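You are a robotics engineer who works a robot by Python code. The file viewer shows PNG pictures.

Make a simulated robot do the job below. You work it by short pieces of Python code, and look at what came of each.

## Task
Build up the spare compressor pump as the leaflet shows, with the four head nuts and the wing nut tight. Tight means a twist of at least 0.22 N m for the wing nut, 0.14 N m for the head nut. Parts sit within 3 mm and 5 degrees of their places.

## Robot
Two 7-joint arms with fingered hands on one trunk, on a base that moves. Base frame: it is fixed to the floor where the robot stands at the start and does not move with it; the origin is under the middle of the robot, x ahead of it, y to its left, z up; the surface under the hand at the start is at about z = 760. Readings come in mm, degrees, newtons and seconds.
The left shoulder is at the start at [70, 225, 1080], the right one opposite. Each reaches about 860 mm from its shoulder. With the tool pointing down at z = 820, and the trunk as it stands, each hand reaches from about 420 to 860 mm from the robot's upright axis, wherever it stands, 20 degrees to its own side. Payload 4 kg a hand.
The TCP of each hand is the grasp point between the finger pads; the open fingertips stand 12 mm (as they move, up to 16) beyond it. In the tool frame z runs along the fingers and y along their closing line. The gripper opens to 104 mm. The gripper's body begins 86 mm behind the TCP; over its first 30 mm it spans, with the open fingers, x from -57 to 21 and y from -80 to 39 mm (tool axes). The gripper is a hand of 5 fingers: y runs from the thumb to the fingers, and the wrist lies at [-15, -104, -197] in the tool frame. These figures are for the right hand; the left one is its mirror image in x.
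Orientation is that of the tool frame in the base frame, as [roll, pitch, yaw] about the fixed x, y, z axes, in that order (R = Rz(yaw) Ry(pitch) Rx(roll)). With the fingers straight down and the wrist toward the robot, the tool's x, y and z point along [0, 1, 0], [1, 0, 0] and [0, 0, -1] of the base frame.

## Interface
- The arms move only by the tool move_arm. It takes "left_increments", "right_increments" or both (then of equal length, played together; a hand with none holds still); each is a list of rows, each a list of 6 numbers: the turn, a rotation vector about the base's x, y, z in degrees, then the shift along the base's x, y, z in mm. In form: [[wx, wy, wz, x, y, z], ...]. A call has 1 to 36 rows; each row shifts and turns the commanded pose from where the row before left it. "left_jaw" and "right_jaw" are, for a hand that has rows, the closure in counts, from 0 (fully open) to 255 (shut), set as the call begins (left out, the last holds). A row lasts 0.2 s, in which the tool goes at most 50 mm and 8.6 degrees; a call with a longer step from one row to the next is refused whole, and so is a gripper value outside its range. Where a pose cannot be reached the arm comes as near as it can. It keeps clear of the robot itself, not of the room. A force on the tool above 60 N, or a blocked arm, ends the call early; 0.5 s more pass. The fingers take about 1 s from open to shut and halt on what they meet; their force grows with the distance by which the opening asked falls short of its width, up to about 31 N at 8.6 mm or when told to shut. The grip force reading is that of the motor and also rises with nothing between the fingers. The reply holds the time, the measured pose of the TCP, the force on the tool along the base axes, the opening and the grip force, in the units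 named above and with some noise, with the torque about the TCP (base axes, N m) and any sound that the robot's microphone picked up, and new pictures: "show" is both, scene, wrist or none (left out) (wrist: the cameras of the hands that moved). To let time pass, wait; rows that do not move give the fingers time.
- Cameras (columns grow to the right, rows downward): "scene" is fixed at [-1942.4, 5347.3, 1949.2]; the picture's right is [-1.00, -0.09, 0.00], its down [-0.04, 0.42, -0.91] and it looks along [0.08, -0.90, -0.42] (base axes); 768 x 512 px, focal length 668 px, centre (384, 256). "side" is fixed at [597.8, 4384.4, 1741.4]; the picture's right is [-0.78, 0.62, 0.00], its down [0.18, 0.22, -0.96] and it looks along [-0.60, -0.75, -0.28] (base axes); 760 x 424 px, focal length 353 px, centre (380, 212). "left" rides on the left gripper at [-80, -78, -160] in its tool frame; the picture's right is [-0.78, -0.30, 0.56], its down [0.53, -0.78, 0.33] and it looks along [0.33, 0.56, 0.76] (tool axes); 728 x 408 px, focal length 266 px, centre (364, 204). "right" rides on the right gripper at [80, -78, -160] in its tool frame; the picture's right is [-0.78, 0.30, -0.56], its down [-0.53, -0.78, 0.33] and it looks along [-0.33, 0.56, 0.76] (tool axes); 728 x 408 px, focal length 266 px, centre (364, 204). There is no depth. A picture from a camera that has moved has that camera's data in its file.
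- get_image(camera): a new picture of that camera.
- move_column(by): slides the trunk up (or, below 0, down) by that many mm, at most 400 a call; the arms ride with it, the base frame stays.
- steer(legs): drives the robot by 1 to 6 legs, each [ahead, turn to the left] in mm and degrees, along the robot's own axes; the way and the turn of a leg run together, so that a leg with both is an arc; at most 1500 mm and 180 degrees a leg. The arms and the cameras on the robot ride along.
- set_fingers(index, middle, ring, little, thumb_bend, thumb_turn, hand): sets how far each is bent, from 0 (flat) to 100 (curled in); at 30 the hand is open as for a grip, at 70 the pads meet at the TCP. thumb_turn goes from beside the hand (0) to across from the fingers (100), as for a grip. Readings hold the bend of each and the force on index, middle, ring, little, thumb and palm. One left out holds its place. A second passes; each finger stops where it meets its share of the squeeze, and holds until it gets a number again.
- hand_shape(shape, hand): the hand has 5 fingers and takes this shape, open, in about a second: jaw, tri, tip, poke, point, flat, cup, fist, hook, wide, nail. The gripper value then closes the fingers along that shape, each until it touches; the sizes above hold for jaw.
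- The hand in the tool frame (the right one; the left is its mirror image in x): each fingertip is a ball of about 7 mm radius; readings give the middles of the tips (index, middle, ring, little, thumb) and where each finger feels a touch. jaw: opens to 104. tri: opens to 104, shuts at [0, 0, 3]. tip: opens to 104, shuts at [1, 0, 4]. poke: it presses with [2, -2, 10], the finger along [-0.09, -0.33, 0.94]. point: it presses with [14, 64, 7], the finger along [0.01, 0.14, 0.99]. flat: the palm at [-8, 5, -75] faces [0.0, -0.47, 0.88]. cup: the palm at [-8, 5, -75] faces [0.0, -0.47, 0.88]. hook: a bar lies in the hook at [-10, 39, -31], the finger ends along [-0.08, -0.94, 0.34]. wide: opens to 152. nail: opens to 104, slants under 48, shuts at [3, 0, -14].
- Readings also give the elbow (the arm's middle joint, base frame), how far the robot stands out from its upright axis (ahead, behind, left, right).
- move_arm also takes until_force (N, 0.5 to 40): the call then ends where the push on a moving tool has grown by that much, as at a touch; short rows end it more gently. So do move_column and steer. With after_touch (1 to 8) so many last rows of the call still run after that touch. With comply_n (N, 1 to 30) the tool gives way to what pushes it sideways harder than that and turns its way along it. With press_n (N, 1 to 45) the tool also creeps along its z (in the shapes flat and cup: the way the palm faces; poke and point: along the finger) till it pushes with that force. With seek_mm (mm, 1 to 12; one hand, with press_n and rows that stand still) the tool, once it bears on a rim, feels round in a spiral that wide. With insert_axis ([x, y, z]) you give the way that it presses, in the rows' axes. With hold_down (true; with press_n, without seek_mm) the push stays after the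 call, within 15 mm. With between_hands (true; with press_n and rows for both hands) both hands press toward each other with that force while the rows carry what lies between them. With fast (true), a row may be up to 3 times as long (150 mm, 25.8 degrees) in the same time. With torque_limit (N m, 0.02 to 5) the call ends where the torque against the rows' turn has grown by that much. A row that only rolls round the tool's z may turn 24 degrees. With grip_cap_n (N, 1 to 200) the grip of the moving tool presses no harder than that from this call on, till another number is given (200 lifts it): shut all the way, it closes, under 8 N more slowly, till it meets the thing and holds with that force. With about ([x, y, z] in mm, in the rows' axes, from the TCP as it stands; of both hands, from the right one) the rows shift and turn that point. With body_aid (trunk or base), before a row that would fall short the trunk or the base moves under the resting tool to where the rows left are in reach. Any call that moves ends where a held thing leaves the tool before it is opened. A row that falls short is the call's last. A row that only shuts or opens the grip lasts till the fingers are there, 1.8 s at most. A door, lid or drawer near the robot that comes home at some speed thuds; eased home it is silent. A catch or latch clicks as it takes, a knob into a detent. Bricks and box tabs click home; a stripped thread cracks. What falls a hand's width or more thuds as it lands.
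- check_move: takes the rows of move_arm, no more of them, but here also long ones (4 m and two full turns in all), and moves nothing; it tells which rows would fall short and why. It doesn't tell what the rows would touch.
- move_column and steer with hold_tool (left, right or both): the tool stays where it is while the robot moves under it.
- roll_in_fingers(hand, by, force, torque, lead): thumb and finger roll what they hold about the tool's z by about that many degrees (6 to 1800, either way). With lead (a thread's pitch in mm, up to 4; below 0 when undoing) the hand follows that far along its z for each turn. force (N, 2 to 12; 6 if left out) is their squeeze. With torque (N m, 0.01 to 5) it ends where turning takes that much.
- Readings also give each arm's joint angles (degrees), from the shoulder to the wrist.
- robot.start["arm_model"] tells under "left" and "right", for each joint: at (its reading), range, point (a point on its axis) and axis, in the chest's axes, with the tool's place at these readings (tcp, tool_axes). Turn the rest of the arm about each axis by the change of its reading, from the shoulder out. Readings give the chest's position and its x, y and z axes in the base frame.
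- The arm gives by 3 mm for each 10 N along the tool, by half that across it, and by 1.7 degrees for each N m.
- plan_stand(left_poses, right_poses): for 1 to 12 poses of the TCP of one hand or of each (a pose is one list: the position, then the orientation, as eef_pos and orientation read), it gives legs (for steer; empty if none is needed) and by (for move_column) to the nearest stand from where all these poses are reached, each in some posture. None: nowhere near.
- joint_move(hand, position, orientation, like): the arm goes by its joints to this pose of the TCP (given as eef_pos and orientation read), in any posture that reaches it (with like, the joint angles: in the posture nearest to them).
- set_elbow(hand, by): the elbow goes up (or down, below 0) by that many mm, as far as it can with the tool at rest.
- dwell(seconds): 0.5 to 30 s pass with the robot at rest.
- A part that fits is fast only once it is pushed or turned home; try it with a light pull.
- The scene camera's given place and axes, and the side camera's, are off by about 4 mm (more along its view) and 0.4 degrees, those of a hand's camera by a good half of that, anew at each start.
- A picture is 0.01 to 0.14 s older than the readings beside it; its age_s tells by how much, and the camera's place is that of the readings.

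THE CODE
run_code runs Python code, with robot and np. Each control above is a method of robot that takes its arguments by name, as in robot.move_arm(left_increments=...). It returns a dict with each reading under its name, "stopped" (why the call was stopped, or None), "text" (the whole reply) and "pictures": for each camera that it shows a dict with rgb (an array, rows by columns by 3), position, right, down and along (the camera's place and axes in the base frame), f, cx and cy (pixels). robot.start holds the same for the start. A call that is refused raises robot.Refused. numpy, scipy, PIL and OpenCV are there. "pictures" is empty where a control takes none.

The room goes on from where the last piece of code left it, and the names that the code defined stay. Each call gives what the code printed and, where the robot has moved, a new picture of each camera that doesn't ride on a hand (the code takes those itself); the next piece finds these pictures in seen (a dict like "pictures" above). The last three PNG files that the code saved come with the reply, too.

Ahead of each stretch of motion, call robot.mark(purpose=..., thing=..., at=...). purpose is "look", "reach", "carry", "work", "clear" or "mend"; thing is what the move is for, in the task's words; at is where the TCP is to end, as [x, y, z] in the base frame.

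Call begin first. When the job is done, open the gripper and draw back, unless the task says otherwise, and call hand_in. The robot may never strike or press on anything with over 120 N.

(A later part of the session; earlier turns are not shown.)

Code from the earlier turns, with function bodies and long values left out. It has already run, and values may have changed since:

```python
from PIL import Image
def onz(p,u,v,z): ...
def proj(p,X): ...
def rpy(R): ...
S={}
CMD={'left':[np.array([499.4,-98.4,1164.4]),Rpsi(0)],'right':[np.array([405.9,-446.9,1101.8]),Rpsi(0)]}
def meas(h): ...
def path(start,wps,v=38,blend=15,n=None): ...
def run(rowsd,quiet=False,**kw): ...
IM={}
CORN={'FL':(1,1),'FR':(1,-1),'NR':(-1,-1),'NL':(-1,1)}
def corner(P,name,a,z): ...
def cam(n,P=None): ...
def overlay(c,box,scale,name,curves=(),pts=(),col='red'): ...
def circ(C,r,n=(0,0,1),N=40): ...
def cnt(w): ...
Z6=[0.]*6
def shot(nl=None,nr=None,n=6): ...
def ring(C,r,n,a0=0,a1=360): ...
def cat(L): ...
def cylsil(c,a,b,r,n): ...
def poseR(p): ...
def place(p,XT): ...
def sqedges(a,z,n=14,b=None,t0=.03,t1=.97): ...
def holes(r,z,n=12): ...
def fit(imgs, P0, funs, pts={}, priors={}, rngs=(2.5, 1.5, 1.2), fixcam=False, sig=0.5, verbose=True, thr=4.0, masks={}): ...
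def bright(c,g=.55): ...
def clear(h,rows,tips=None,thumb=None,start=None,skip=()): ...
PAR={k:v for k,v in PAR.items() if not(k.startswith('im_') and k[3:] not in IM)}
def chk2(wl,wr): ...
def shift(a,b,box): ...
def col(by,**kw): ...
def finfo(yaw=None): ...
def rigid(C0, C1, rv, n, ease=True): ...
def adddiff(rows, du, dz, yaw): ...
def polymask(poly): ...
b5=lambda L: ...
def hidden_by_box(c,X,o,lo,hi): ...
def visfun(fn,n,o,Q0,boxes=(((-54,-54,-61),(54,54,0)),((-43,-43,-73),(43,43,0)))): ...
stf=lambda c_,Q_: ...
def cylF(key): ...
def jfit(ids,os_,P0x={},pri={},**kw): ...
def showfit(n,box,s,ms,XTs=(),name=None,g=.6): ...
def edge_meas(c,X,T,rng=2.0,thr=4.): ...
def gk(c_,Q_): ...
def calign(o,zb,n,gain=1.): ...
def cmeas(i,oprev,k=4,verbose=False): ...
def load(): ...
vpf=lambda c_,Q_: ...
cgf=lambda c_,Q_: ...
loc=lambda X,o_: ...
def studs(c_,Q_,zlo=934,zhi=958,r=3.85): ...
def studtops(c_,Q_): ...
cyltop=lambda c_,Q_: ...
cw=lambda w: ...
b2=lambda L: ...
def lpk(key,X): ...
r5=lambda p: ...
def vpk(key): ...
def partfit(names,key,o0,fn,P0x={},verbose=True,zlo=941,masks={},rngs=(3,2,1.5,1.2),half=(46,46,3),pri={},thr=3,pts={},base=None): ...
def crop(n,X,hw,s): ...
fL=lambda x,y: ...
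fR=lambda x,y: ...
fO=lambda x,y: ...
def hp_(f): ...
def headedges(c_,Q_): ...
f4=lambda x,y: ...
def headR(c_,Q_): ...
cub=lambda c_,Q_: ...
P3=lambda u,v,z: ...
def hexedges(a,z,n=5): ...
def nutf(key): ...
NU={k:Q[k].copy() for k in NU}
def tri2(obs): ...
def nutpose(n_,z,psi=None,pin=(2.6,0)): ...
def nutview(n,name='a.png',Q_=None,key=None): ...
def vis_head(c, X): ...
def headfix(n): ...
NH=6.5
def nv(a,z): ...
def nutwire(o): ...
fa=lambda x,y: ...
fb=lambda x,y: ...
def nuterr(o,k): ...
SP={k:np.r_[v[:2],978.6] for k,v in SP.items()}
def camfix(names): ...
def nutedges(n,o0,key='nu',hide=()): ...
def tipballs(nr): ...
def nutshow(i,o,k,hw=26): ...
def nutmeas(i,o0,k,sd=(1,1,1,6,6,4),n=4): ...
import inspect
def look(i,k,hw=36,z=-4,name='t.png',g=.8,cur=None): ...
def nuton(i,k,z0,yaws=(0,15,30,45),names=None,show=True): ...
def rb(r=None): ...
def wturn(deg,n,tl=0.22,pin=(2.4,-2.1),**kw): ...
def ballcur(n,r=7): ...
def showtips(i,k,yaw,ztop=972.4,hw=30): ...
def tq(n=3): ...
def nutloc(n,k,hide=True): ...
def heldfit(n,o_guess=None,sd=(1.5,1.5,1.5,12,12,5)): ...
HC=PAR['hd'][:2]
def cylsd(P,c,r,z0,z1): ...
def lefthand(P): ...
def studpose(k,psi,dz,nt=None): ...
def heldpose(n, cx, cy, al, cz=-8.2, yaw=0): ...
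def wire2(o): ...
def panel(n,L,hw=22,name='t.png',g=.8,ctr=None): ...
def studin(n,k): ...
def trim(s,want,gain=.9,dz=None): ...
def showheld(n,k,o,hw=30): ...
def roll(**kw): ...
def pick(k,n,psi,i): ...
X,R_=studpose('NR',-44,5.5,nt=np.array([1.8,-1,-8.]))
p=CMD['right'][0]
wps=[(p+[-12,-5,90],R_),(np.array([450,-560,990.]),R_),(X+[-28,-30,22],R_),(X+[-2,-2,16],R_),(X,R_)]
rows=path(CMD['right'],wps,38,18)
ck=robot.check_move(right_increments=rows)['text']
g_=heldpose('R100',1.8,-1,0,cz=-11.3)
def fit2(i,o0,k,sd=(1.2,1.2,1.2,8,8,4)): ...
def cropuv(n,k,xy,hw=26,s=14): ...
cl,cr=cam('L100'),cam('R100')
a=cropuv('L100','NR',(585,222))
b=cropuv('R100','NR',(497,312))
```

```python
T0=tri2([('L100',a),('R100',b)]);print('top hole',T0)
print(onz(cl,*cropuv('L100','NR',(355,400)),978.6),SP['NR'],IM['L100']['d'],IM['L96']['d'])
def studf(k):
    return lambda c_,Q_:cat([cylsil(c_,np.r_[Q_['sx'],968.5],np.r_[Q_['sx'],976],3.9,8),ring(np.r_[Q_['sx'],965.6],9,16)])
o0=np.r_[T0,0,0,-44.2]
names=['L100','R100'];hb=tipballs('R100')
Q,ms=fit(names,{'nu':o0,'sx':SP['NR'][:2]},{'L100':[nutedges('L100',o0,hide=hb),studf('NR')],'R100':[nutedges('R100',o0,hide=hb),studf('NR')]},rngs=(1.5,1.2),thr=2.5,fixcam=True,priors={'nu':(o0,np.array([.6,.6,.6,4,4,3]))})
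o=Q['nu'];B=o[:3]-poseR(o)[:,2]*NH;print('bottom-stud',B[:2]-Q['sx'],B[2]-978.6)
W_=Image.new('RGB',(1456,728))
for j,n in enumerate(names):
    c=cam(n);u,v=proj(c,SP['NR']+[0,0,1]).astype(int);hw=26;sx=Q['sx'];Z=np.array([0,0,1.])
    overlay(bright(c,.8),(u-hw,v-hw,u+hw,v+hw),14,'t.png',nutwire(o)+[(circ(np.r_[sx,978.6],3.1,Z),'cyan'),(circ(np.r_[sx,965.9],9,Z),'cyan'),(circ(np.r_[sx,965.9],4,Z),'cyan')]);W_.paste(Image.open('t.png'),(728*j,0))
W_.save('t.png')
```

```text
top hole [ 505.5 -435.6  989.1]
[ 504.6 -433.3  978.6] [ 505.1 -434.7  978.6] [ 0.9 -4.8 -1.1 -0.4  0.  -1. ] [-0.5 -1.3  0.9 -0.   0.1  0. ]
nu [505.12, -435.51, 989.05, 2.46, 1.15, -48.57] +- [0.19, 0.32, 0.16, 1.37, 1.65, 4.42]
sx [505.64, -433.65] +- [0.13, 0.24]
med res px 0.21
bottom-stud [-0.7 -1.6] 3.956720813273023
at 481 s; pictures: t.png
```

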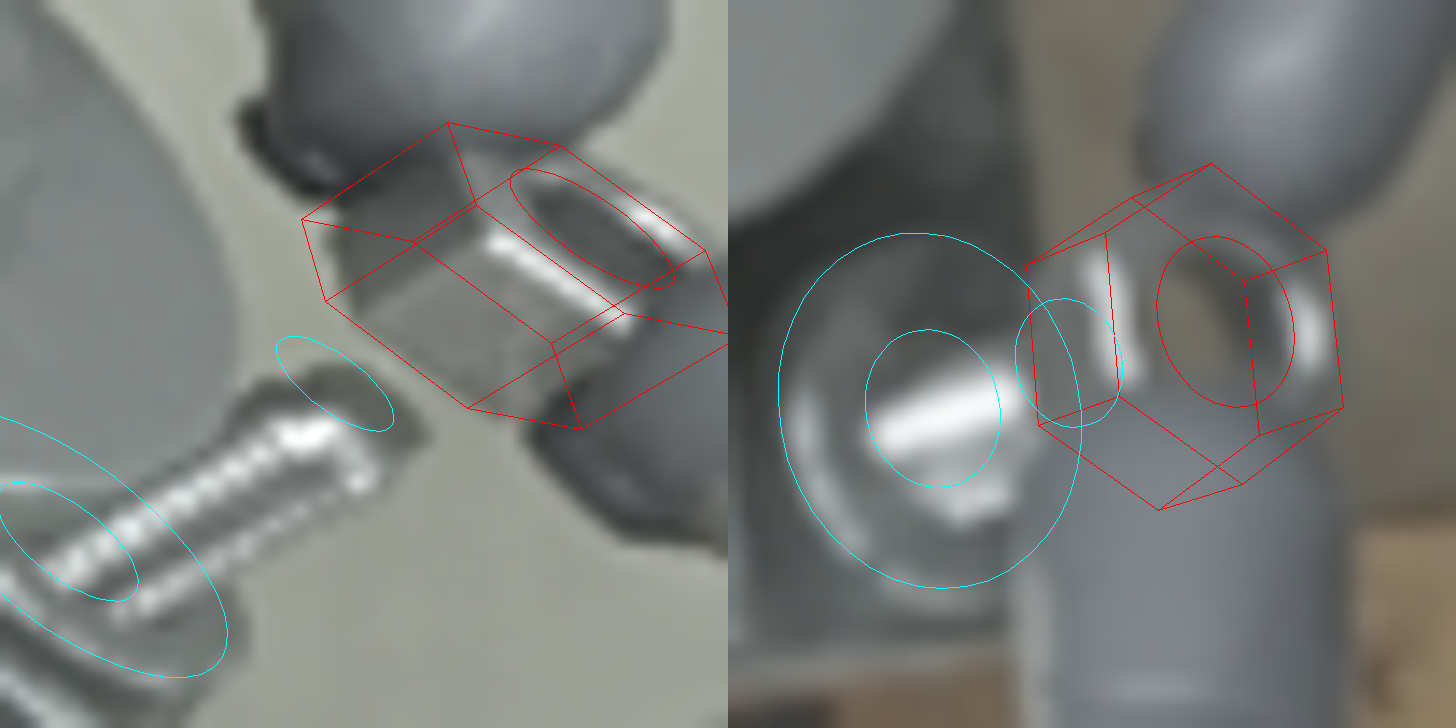

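```python
run({'right':[[0,0,0,-0.7,0.8,-1.5]]},quiet=True);rb()
shot('L101','R101',8);camfix(['R101']);IM['L101']['d']=IM['L96']['d'].copy();camfix(['L101']);s=studin('R101','NR');print(IM['L101']['d']);look(101,'NR',hw=26,z=1)
```

```text
>> right_touch: [[1.0, 5.0, -9.8], -, -, -, [2.6, -7.9, -12.0]] | right joints allow a turn about the tool's z of: [100.0, -140.0]
t 481.7 pos [503.6, -435.8, 975.8] yaw [179.9, 0.3, 45.8] F [0.3, -0.6, -0.4] T [-0.02, -0.01, -0.01] w 8.8 gf 5.0 [3.4, 0.0, 0.0, 0.0, 3.5, 0.0] 
   tips [3.3, 11.9, -13.8] [3.1, -13.2, -15.1] touch [[1.0, 5.0, -9.8], None, None, None, [2.6, -7.9, -12.0]] None
R101 stud top in tool [ 2.2 -1.5 -4. ] cam corr [-0.  -1.6 -0.4  0.1  0.1 -0. ]
[-0.1 -4.7 -0.6 -0.5  0.1 -0.7]
at 482 s; pictures: scene, side, t.png
```

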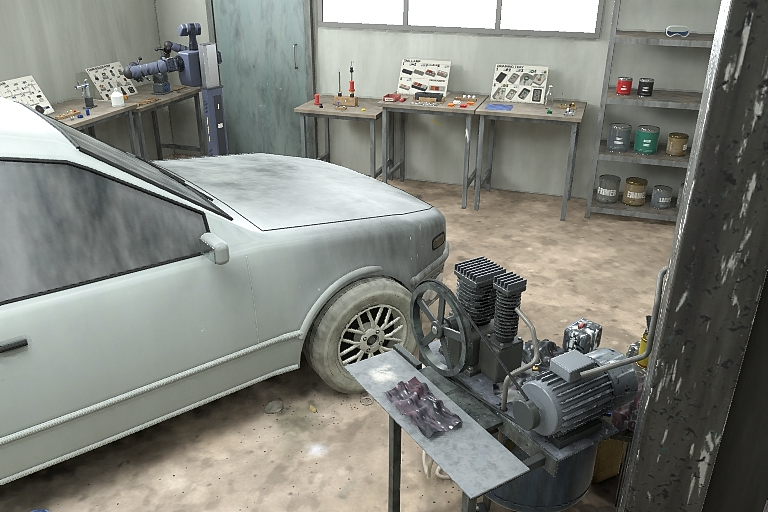

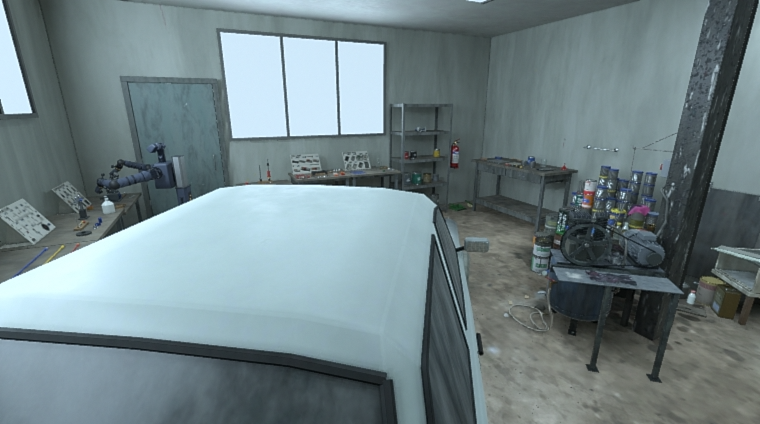

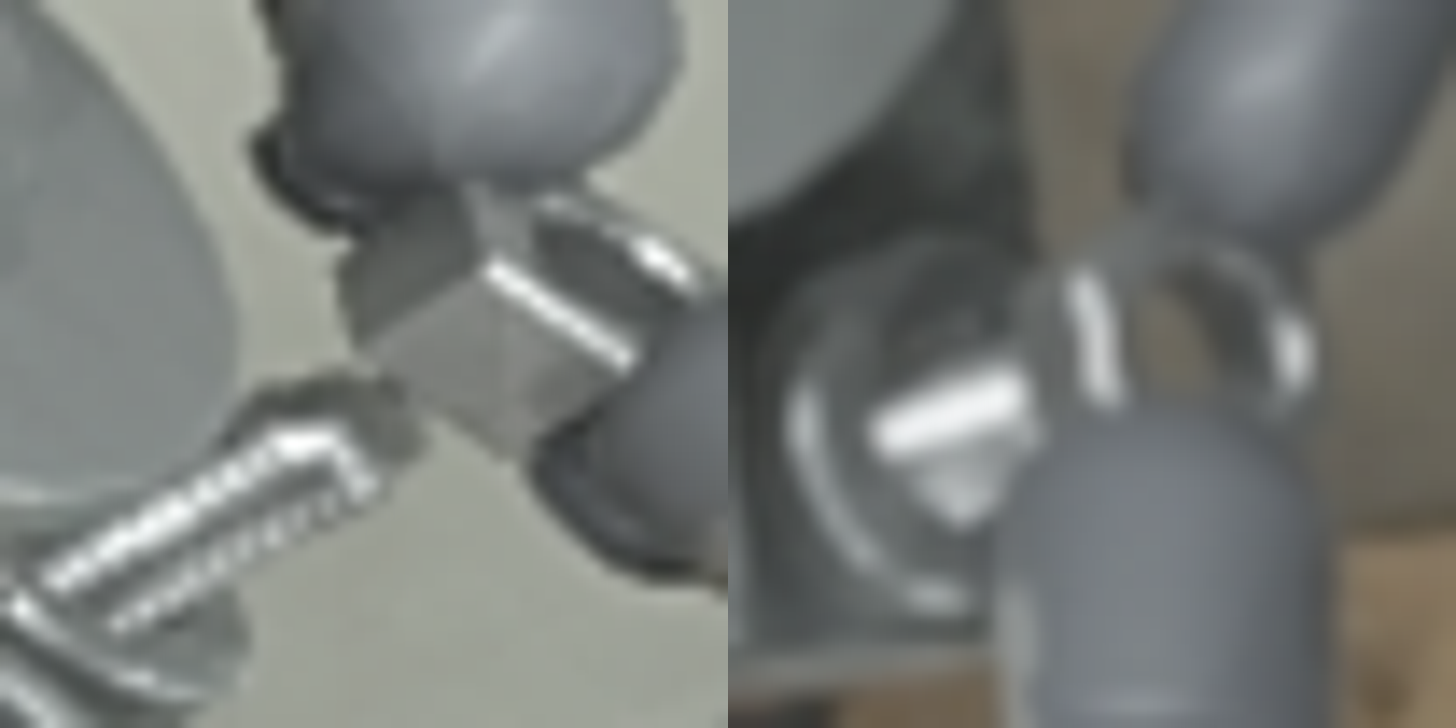

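```python
run({'right':[Z6]*9},press_n=2.2,quiet=True);rb()
shot('L102','R102',8);camfix(['R102']);IM['L102']['d']=IM['L101']['d'].copy();camfix(['L102']);s=studin('R102','NR');look(102,'NR',hw=26,z=-2)
```

```text
>> left_mean force: [-0.05, 0.08, -0.04] | right_mean force: [-0.03, 0.05, 0.01] | right_touch: [[-1.3, 4.6, -8.4], -, -, -, [-1.3, -8.5, -6.1]] | right joints allow a turn about the tool's z of: [110.0, -140.0]
t 483.9 pos [505.2, -435.4, 967.1] yaw [180.0, 0.3, 45.8] F [-0.1, -1.7, 0.0] T [-0.01, 0.01, -0.01] w 8.1 gf 5.4 [3.6, 0.1, 0.0, 0.0, 3.4, 0.1] 
   tips [3.5, 10.4, -14.6] [3.8, -12.6, -13.6] touch [[-1.3, 4.6, -8.4], None, None, None, [-1.3, -8.5, -6.1]] None
R102 stud top in tool [  2.2  -2.3 -13.4] cam corr [-0.7 -1.8 -1.1  0.1  0.  -0.2]
at 484 s; pictures: scene, side, t.png
```

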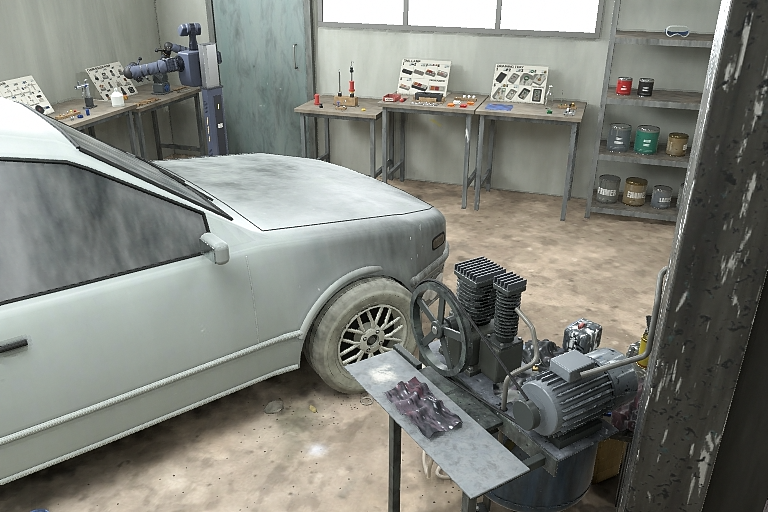

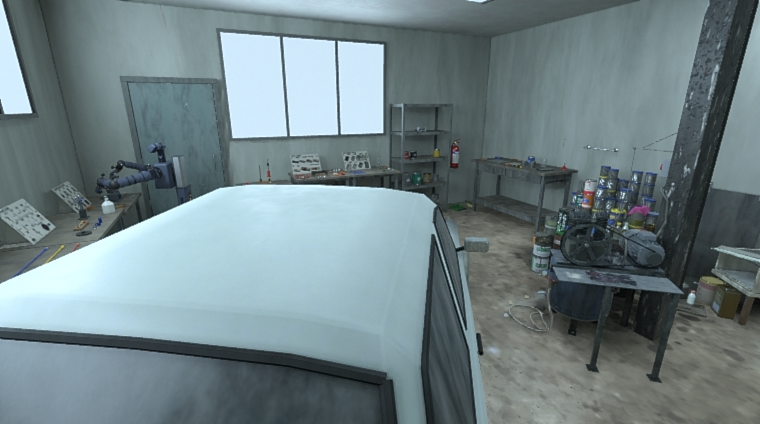

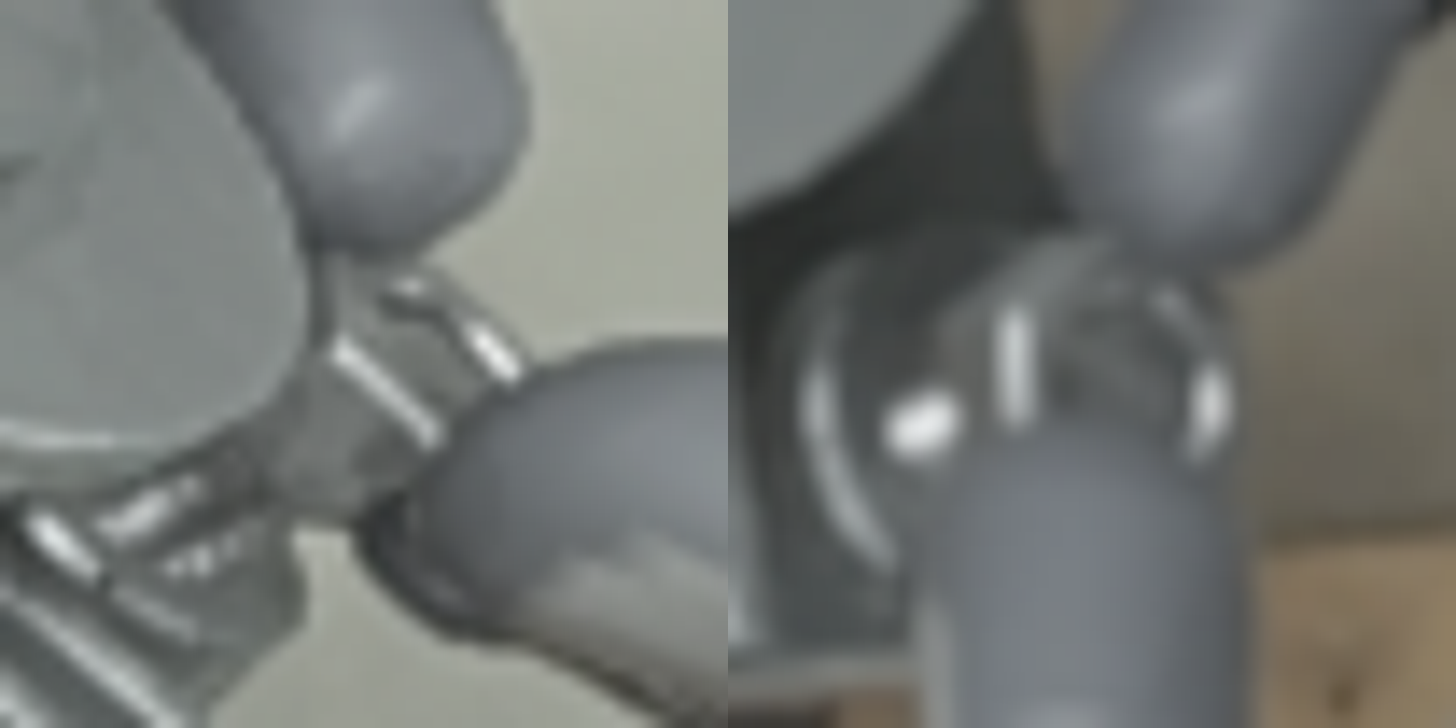

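```python
robot.mark(purpose='work',thing='head nut 3',at=[505,-436,960])
r=roll(by=1020,lead=1.6,force=6)
shot('L103','R103',8);camfix(['R103']);IM['L103']['d']=IM['L102']['d'].copy();camfix(['L103']);s=studin('R103','NR');res=nuton(103,'NR',973,names=['R103'],yaws=(20,40,60));look(103,'NR',hw=26,z=-6)
```

```text
t 541.3 pos [504.4, -436.1, 963.7] yaw [180.0, 0.3, 45.8] F [-0.3, -0.1, 0.5] T [-0.04, 0.02, 0.0] w 15.7 gf 0.1 [0.0, 0.1, 0.0, 0.1, 0.1, 0.1] 
   tips [7.5, 15.3, -13.8] [-0.3, -16.0, -15.0] touch None None
['fingers rolled: 1019.0', 'strokes: 29']
R103 stud top in tool [  2.2  -1.8 -16.2] cam corr [-0.4 -1.9 -0.8  0.1  0.1 -0.3]
[ 504.8 -434.7  972.9   -0.     0.1    4.8]
[ 503.9 -434.7  973.8    0.     0.    31.2]
[ 505.  -434.7  972.7    0.     0.    69.8]
at 541 s; pictures: scene, side, t.png
```

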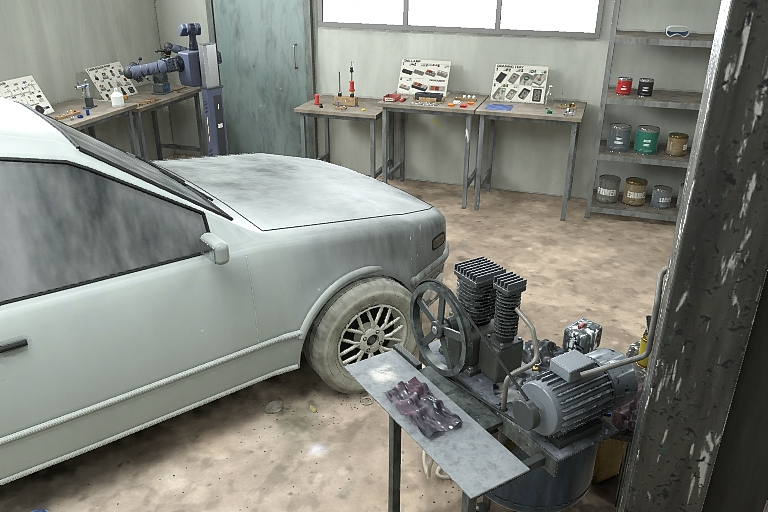

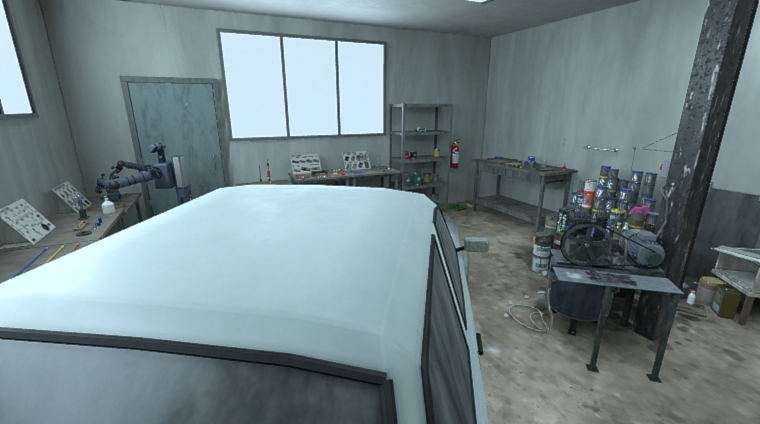

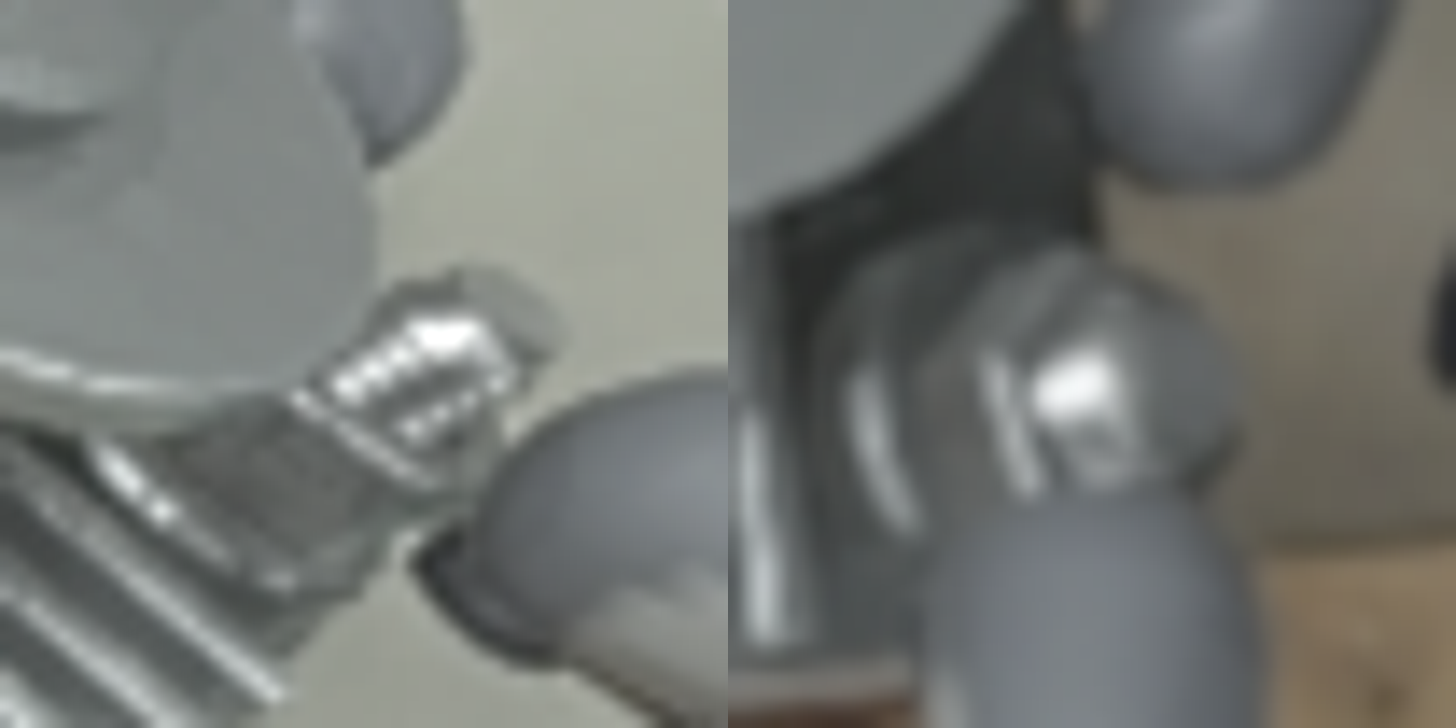

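```python
run({'right':[[0,0,0,0,0,-2.6]]},quiet=True);rb()
r=roll(by=450,lead=0.8,force=6)
shot('L104','R104',8);camfix(['R104']);IM['L104']['d']=IM['L103']['d'].copy();camfix(['L104']);s=studin('R104','NR');res=nuton(104,'NR',972,names=['R104'],yaws=(0,20,40));look(104,'NR',hw=26,z=-6)
```

```text
>> right joints allow a turn about the tool's z of: [100.0, -140.0]
t 541.8 pos [505.0, -435.4, 961.2] yaw [180.0, 0.3, 45.8] F [0.3, -0.1, 0.1] T [0.03, 0.0, 0.02] w 17.5 gf 0.0 [0.0, 0.0, 0.0, 0.0, 0.0, 0.0] 
   tips [2.7, 16.9, -13.2] [2.2, -15.7, -14.9] touch None None
STOPPED: it turns too hard, or the strokes slip, at about 0.51 N m
t 576.3 pos [504.8, -435.4, 962.6] yaw [180.0, 0.3, 45.9] F [0.0, -0.1, 0.1] T [-0.03, 0.01, 0.04] w 15.2 gf 0.0 [0.1, 0.0, 0.1, 0.0, 0.1, 0.1] 
   tips [6.8, 14.4, -13.1] [0.0, -16.3, -14.6] touch None None
['fingers rolled: 446.0', 'strokes: 16', 'stopped: it turns too hard, or the strokes slip, at about 0.51 N m']
R104 stud top in tool [  2.2  -2.1 -17. ] cam corr [-0.3 -2.5 -0.8  0.   0.1 -0.2]
[ 504.8 -434.7  969.5    0.     0.     8.3]
[ 504.7 -434.7  969.7   -0.     0.1    5.9]
[ 504.8 -434.6  969.2   -0.1    0.    69.4]
at 576 s; pictures: scene, side, t.png
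```

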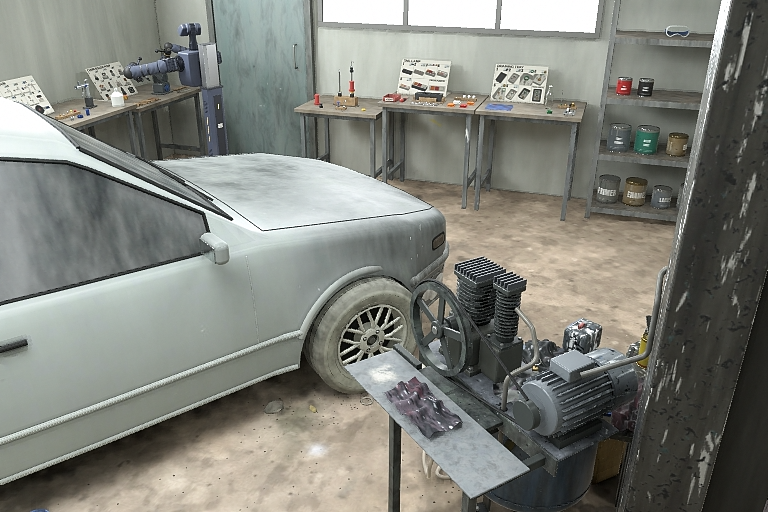

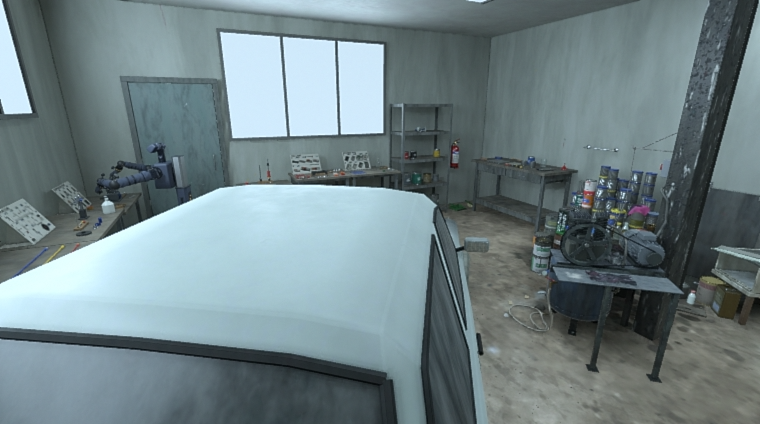

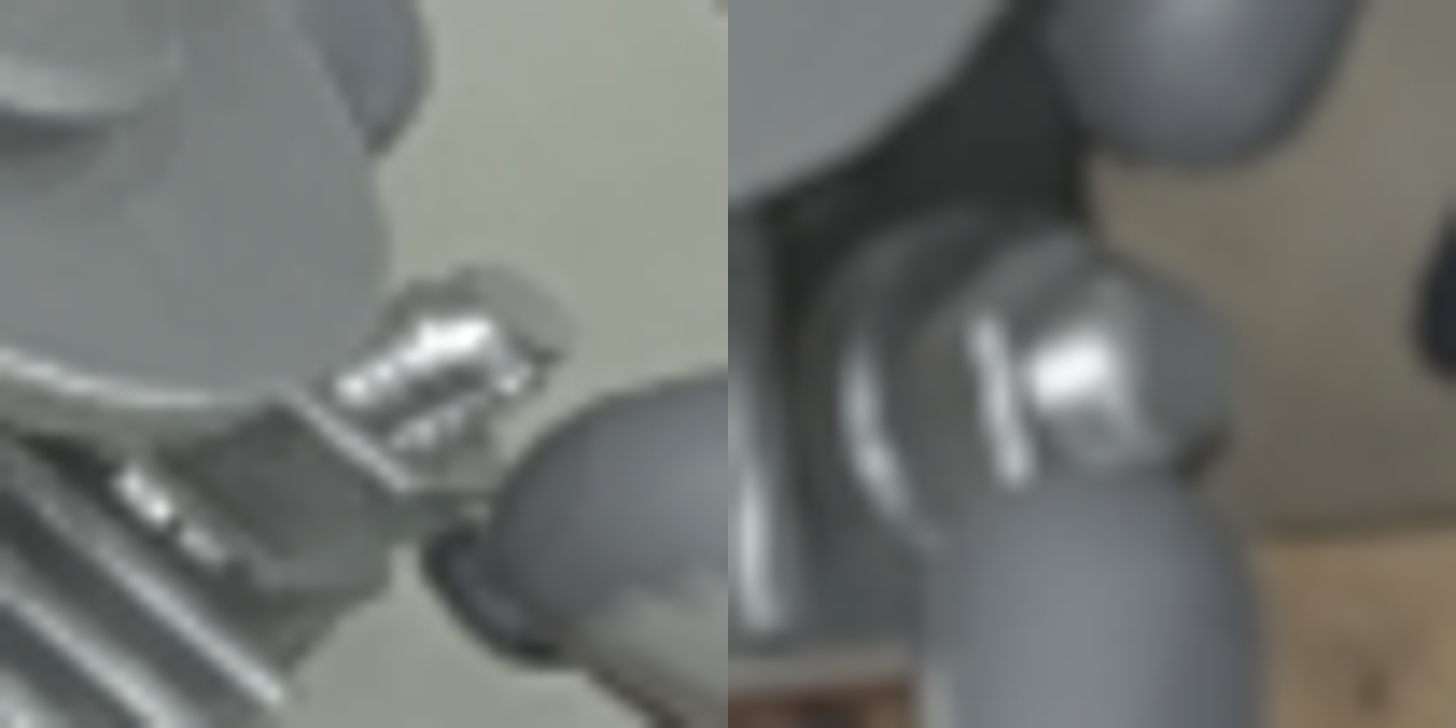

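```python
p=CMD['right'][0]
X,R_=nutpose(NU['n4'],782,psi=-42,pin=(2.2,-1.2))
wps=[(p+[-4,-4,28],CMD['right'][1]),(np.array([455,-560,975.]),R_),(X+[-2,3,80],R_),(X,R_)]
rows=path(CMD['right'],wps,40,20);clear('right',rows);ck=robot.check_move(right_increments=rows)['text'];print(len(rows),ck)
assert ck.startswith('every')
robot.mark(purpose='reach',thing='head nut 4',at=[float(X[0]),float(X[1]),763])
run({'right':rows},right_jaw=cnt(19))
shot('L105','R105',8);o=nutloc('R105','n4')
c=cam('R105');u,v=proj(c,o[:3]).astype(int);overlay(bright(c,.7),(u-60,v-45,u+60,v+45),10,'t.png',nutwire(o))
camfix(['L105']);print(IM['L105']['d'])
def seat(n,ks,yaws=(0,20,40)):
    W_=Image.new('RGB',(480*len(ks),480));c=cam(n)
    for j,k in enumerate(ks):
        for y in yaws:
            o0=np.r_[SP[k][:2],972.2,0,0,y]
            Q,ms=fit([n],{'nu':o0},{n:[nutedges(n,o0,hide=[(np.r_[HC,983.],29)] if k=='FR' else [])]},rngs=(2.5,2,1.5,1.2),thr=2.5,fixcam=True,priors={'nu':(o0,np.array([.15,.15,3,.3,.3,15]))},verbose=False)
            print(k,np.round(Q['nu'][[2,5]],1),end=' ')
        u,v=proj(c,SP[k]+[0,0,-7]).astype(int);hw=24
        W_.paste(Image.fromarray(bright(c,.9)['rgb']).crop((u-hw,v-hw,u+hw,v+hw)).resize((480,480),Image.LANCZOS),(480*j,0));print()
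    W_.save('a.png')
seat('L105',['FR','NL','NR'])
```

```text
right {'studs': (2, 0, [0, -16, -15]), 'table': (24, 11, [0, -16, -15]), 'cyl': (42, 0, [0, -16, -15]), 'head': (6, 0, [7, 14, -13]), 'cstud': (29, 0, [0, 22, -80]), 'disc': (5, 0, [7, 14, -13])}
12 every row is in reach
right fingertips at the last pose, as now bent (base frame): [[463.0, -649.0, 795.0], [439.0, -649.0, 832.0], [425.0, -658.0, 839.0], [418.0, -666.0, 846.0], [436.0, -633.0, 797.0]]
right t 579.1 pos [447.6, -643.7, 782.5] cmd [ 447.3 -643.5  782. ] rpy [179.8, -0.1, 47.9] F [-0.1, -0.3, -0.1] T [-0.02, 0.02, 0.03] 
  w 18.4 gf 0.0 [0.0, 0.0, 0.0, 0.0, 0.0, 0.0] q [62.6, 46.3, -65.6, 75.6, 46.2, -60.5, 44.4] el [52.2, -541.4, 992.0] chest z 1095.7
  >> right joints allow a turn about the tool's z of: [90.0, -80.0]
n4 [ 446.9 -639.1  777.7   -0.1    0.     6.2] in tool [ 2.2 -4.9  4.6]
[ 0.1 -4.  -0.3 -0.4 -0.1 -0.5]
FR [970.7  -7.2] FR [971.1  27.5] FR [971.   41.8] 
NL [971.  -21.3] NL [972.6  34.3] NL [972.7  38.2] 
NR [970.6   4.4] NR [971.6  16.2] NR [970.3  30.5]
at 579 s; pictures: scene, side, t.png, a.png
```

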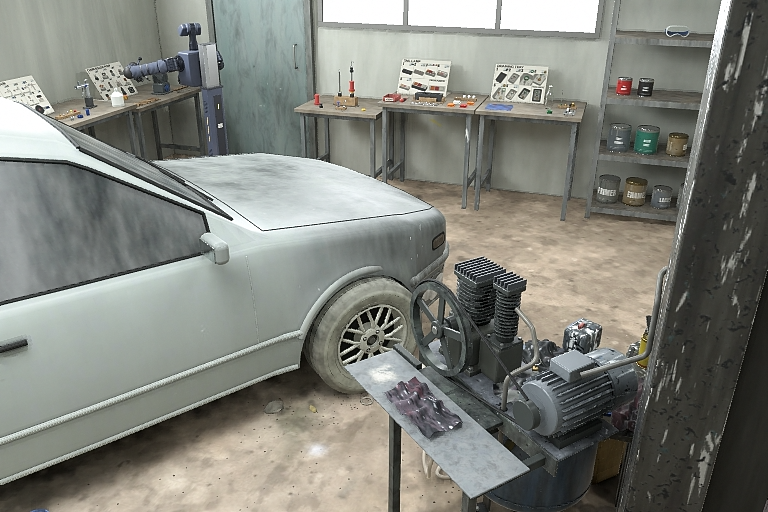

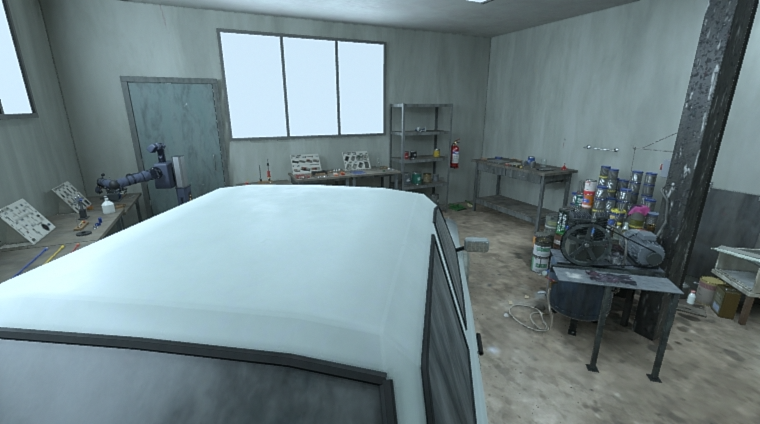

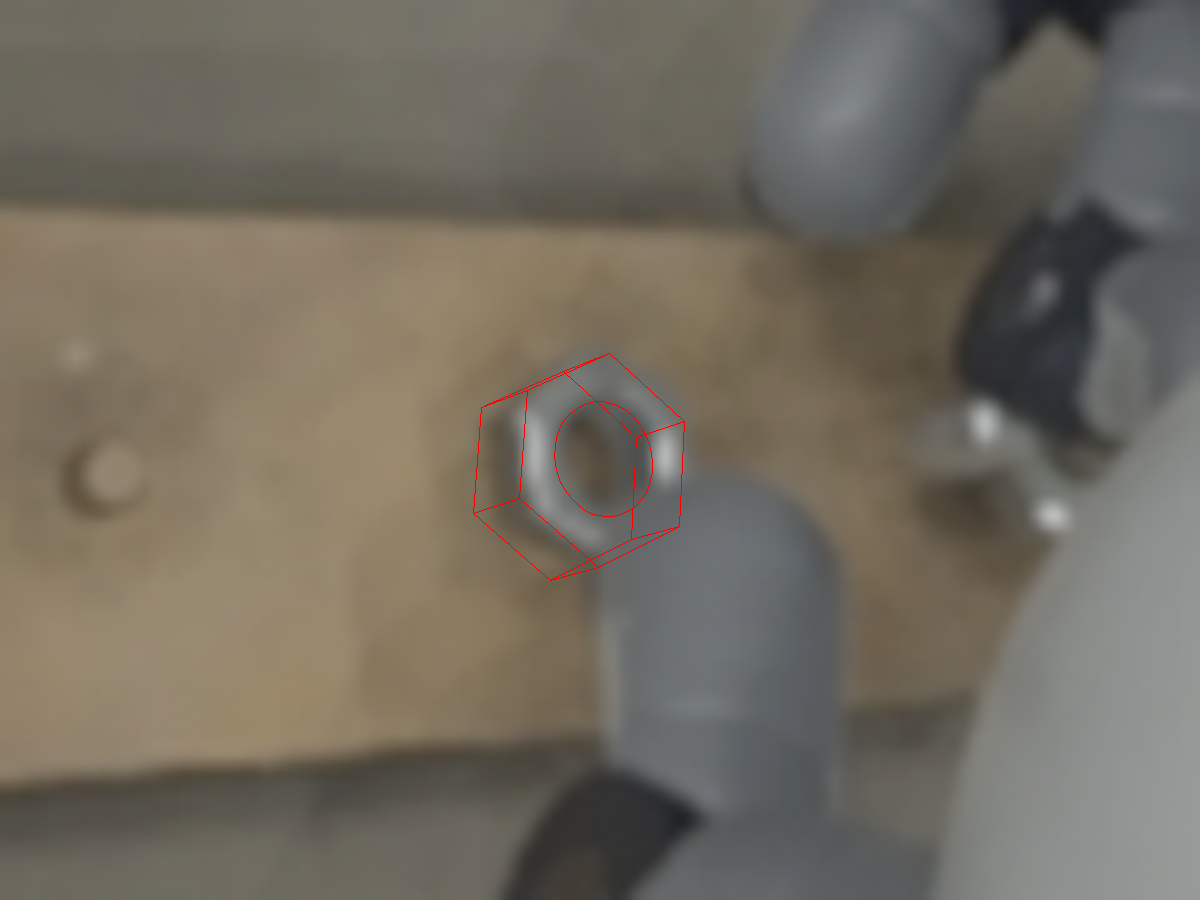

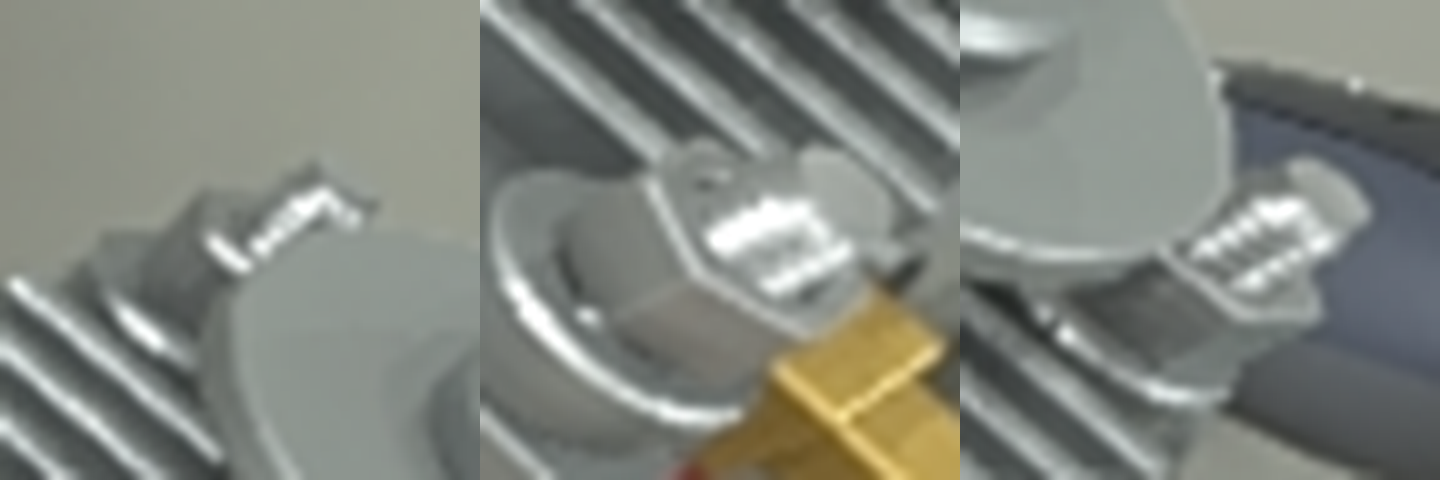

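```python
NU['n4']=o[[0,1,5]].copy()
ok=pick('n4','R105',-48,106)
if 6.5<S['right_grip_width']<12.5:
    robot.mark(purpose='carry',thing='head nut 4',at=[584,-387,977])
    run({'right':[[0,0,0,0,0,6],[0,0,0,0,0,8],[0,0,0,0,0,8]]},quiet=True);rb();CMD['right']=meas('right')
shot(None,'R107',8)
panel('R107',[[]]+[wire2(heldpose('R107',1.8,-1.2,al,cz=cz)) for al,cz in((0,-11.3),(18,-8))])
for psi in (-22,-28,-34,-40,-46):
    X,R_=studpose('FL',psi,-14);print(psi,end=' ');clear('right',[Z6],start=[X,R_],skip=('studs','head','cyl'))
```

```text
>> right joints allow a turn about the tool's z of: [90.0, -80.0]
t 579.9 pos [443.4, -641.3, 769.9] yaw [179.8, -0.1, 41.8] F [0.6, 0.6, 0.9] T [0.0, 0.01, -0.01] w 18.4 gf 0.0 [0.0, 0.1, 0.0, 0.0, 0.1, 0.1] 
   tips [3.9, 17.0, -12.3] [2.2, -17.2, -15.5] touch None None
n4 [ 446.3 -640.1  777.7   -0.     0.1   13.3] in tool [ 2.3  0.5 -8. ]
  >> left_mean force: [-0.02, 0.15, 0.32] | right_mean force: [-0.07, 0.03, 0.05] | right_touch: [[6.1, 11.5, -7.2], -, -, -, -] | right joints allow a turn about the tool's z of: [90.0, -80.0]
t 581.4 pos [446.3, -641.8, 762.6] yaw [179.9, -0.2, 41.9] F [0.6, 0.4, 1.6] T [0.01, -0.02, 0.01] w 18.7 gf 0.0 [1.5, 0.0, 0.2, 0.0, 0.1, 0.0] 
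   tips [2.9, 16.1, -13.9] [2.2, -17.2, -15.5] touch [[6.1, 11.5, -7.2], None, None, None, None] None
  >> left_mean force: [0.02, -0.09, -0.09] | right_mean force: [0.09, -0.37, 2.54] | right_touch: [[2.2, 9.0, -10.4], -, -, -, [3.2, -6.8, -13.6]] | right joints allow a turn about the tool's z of: [90.0, -80.0]
t 582.9 pos [445.6, -641.2, 762.6] yaw [179.7, -0.1, 41.9] F [-0.2, -0.9, 3.9] T [0.01, -0.07, -0.03] w 9.8 gf 5.0 [6.3, 0.1, 0.0, 0.0, 4.4, 0.0] 
   tips [3.7, 11.0, -14.0] [1.9, -12.3, -16.3] touch [[2.2, 9.0, -10.4], None, None, None, [3.2, -6.8, -13.6]] None
  >> right_touch: [[2.3, 5.9, -11.5], -, -, -, [2.2, -7.4, -13.6]] | right joints allow a turn about the tool's z of: [90.0, -90.0]
t 583.8 pos [445.0, -640.7, 782.3] yaw [179.8, -0.1, 42.0] F [0.5, 0.3, -0.1] T [-0.01, 0.03, 0.03] w 9.0 gf 5.5 [3.7, 0.0, 0.1, 0.1, 3.8, 0.0] 
   tips [3.9, 11.3, -13.2] [1.9, -12.3, -16.3] touch [[2.3, 5.9, -11.5], None, None, None, [2.2, -7.4, -13.6]] None
-22 right {'cstud': (13, 0, [-36, -7, -69]), 'disc': (4, 0, [2, -14, -25]), 'lefthand': (54, 0, [80, -78, -160])}
-28 right {'cstud': (9, 0, [-36, -7, -69]), 'disc': (5, 0, [2, -14, -25]), 'lefthand': (46, 0, [80, -78, -160])}
-34 right {'cstud': (5, 0, [-36, -7, -69]), 'disc': (6, 0, [2, -14, -25]), 'lefthand': (40, 0, [80, -78, -160])}
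-40 right {'cstud': (2, 0, [-36, -7, -69]), 'disc': (7, 0, [2, -14, -25]), 'lefthand': (36, 0, [80, -78, -160])}
-46 right {'cstud': (0, 0, [-36, -7, -69]), 'disc': (9, 0, [2, -14, -25]), 'lefthand': (34, 0, [80, -78, -160])}
at 584 s; pictures: scene, side, t.png
```

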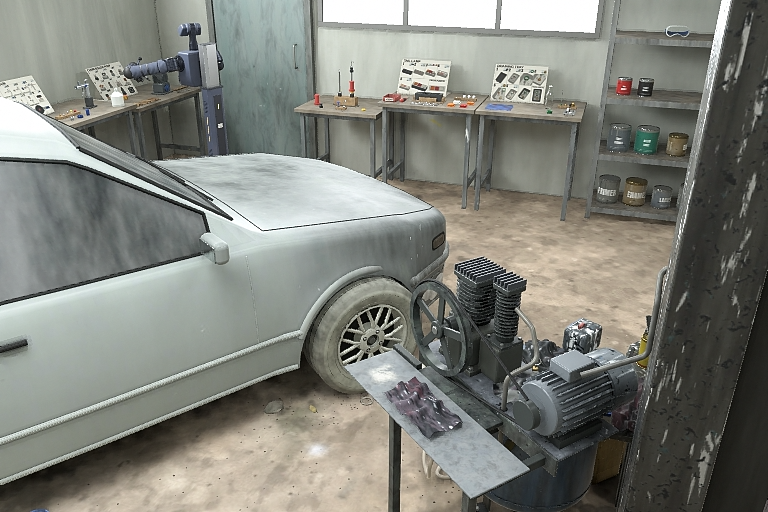

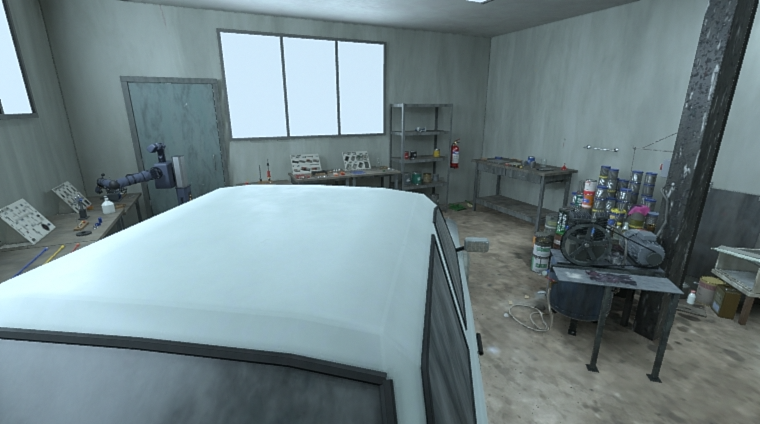

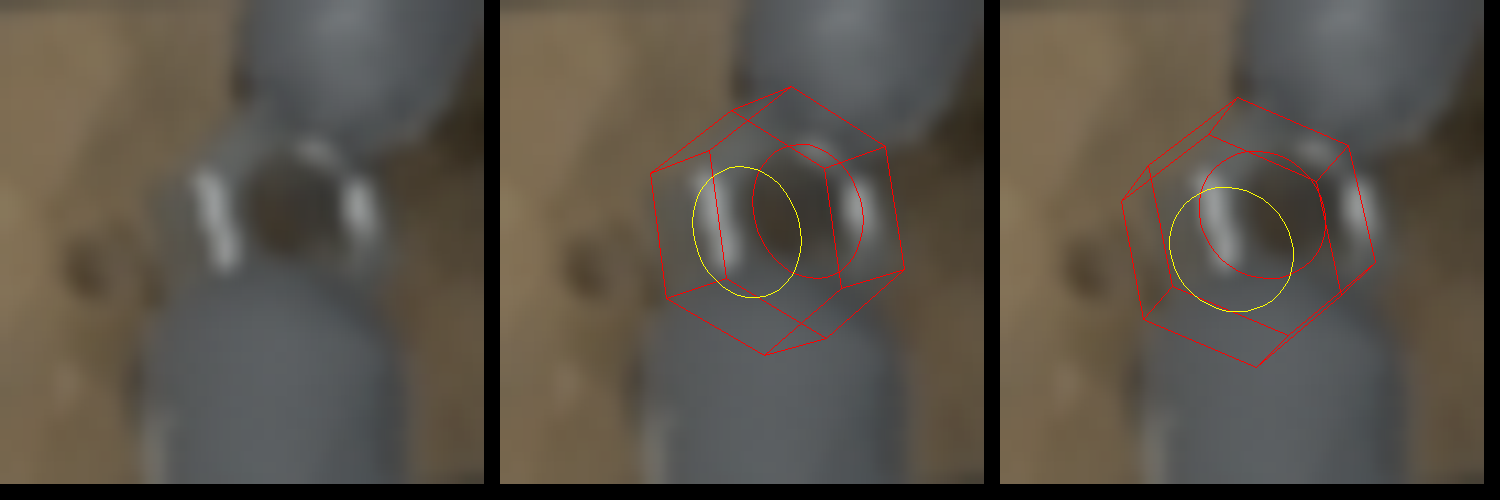

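```python
NUTON={'FR','NL','NR'}
def headfix(n):
    def f_(c_,Q_):
        s=Q_['hs'];r_=Q_['hr'];top=place(Q_['hd'],cat([holes(r_[1],0,16),sqedges(s[0],s[1]),ring([0,0,s[3]],r_[2],48),ring([0,0,s[4]],r_[3],20)]))
        ax=lambda z:Q_['hd'][:3]+[0,0,z]
        nm={k:min(SP,key=lambda q:np.linalg.norm(SP[q]-corner(Q_['pump'],k,33,978.6))) for k in CORN}
        return cat([top,cylsil(c_,ax(28),ax(42),2.7,6)]+[ring(corner(Q_['pump'],k,33,Q_['st'][0]),Q_['st'][1],12) for k in CORN]+[cylsil(c_,corner(Q_['pump'],k,33,974 if nm[k] in NUTON else 969),corner(Q_['pump'],k,33,976.5),3.9,5) for k in CORN])
    keep=vis_head(cam(n),f_(cam(n),PAR)[0]);return lambda c_,Q_:tuple(a[keep] for a in f_(c_,Q_))
X,R_=studpose('FL',-30,5.5,nt=np.array([2.3,-1.5,-8.]))
p=CMD['right'][0]
wps=[(p+[0,0,90],CMD['right'][1]),(np.array([500,-560,1030.]),R_),(X+[-5,-45,76],R_),(X+[2,2,62],R_),(X,R_)]
rows=path(CMD['right'],wps,38,18);clear('right',rows);ck=robot.check_move(right_increments=rows)['text'];print(len(rows),ck)
assert ck.startswith('every')
run({'right':rows})
shot('L108','R108',8);camfix(['L108','R108']);s=studin('R108','FL');print(IM['L108']['d'])
g_=heldpose('R108',2.3,-1.5,0,cz=-11.3)
NO=fit2(108,g_,'FL',sd=(.7,.7,.7,5,5,3))
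```

```text
right {'studs': (6, 15, [2, -12, -16]), 'table': (32, 0, [4, 11, -13]), 'cyl': (51, 15, [4, 11, -13]), 'head': (5, 15, [2, -12, -16]), 'cstud': (13, 15, [-36, -7, -69]), 'disc': (6, 15, [2, -12, -16]), 'lefthand': (52, 15, [80, -78, -160])}
16 every row is in reach
right fingertips at the last pose, as now bent (base frame): [[597.0, -391.0, 990.0], [579.0, -395.0, 1034.0], [569.0, -408.0, 1041.0], [562.0, -417.0, 1046.0], [575.0, -381.0, 993.0]]
right t 587.4 pos [585.4, -388.0, 976.1] cmd [ 584.9 -388.8  976.1] rpy [-179.9, 0.2, 59.9] F [0.6, 0.0, 0.6] T [-0.01, 0.0, -0.01] 
  w 7.6 gf 4.9 [4.2, 0.0, 0.1, 0.0, 4.2, 0.0] q [84.1, 16.2, -65.9, 76.1, 48.3, -88.3, 51.7] el [219.6, -464.6, 1070.2] chest z 1096.0
  >> right_touch: [[0.4, 5.4, -9.3], -, -, -, [3.0, -7.5, -12.4]] | right joints allow a turn about the tool's z of: [80.0, -90.0]
R108 stud top in tool [ 3.3 -2.8 -2.3] cam corr [-0.4 -1.8 -0.1  0.1 -0.  -0.1]
[-0.6 -1.3  0.8  0.  -0.  -0.1]
pred nut bottom vs stud top (x,y,z) [0.62, -1.48, 5.78] tilt [0.0, 0.2] yaw -30.2
nut bottom vs stud top (x,y,z) [0.96, -2.55, 3.17] tilt [2.5, -4.1] yaw -33.4
at 587 s; pictures: scene, side, t.png
```

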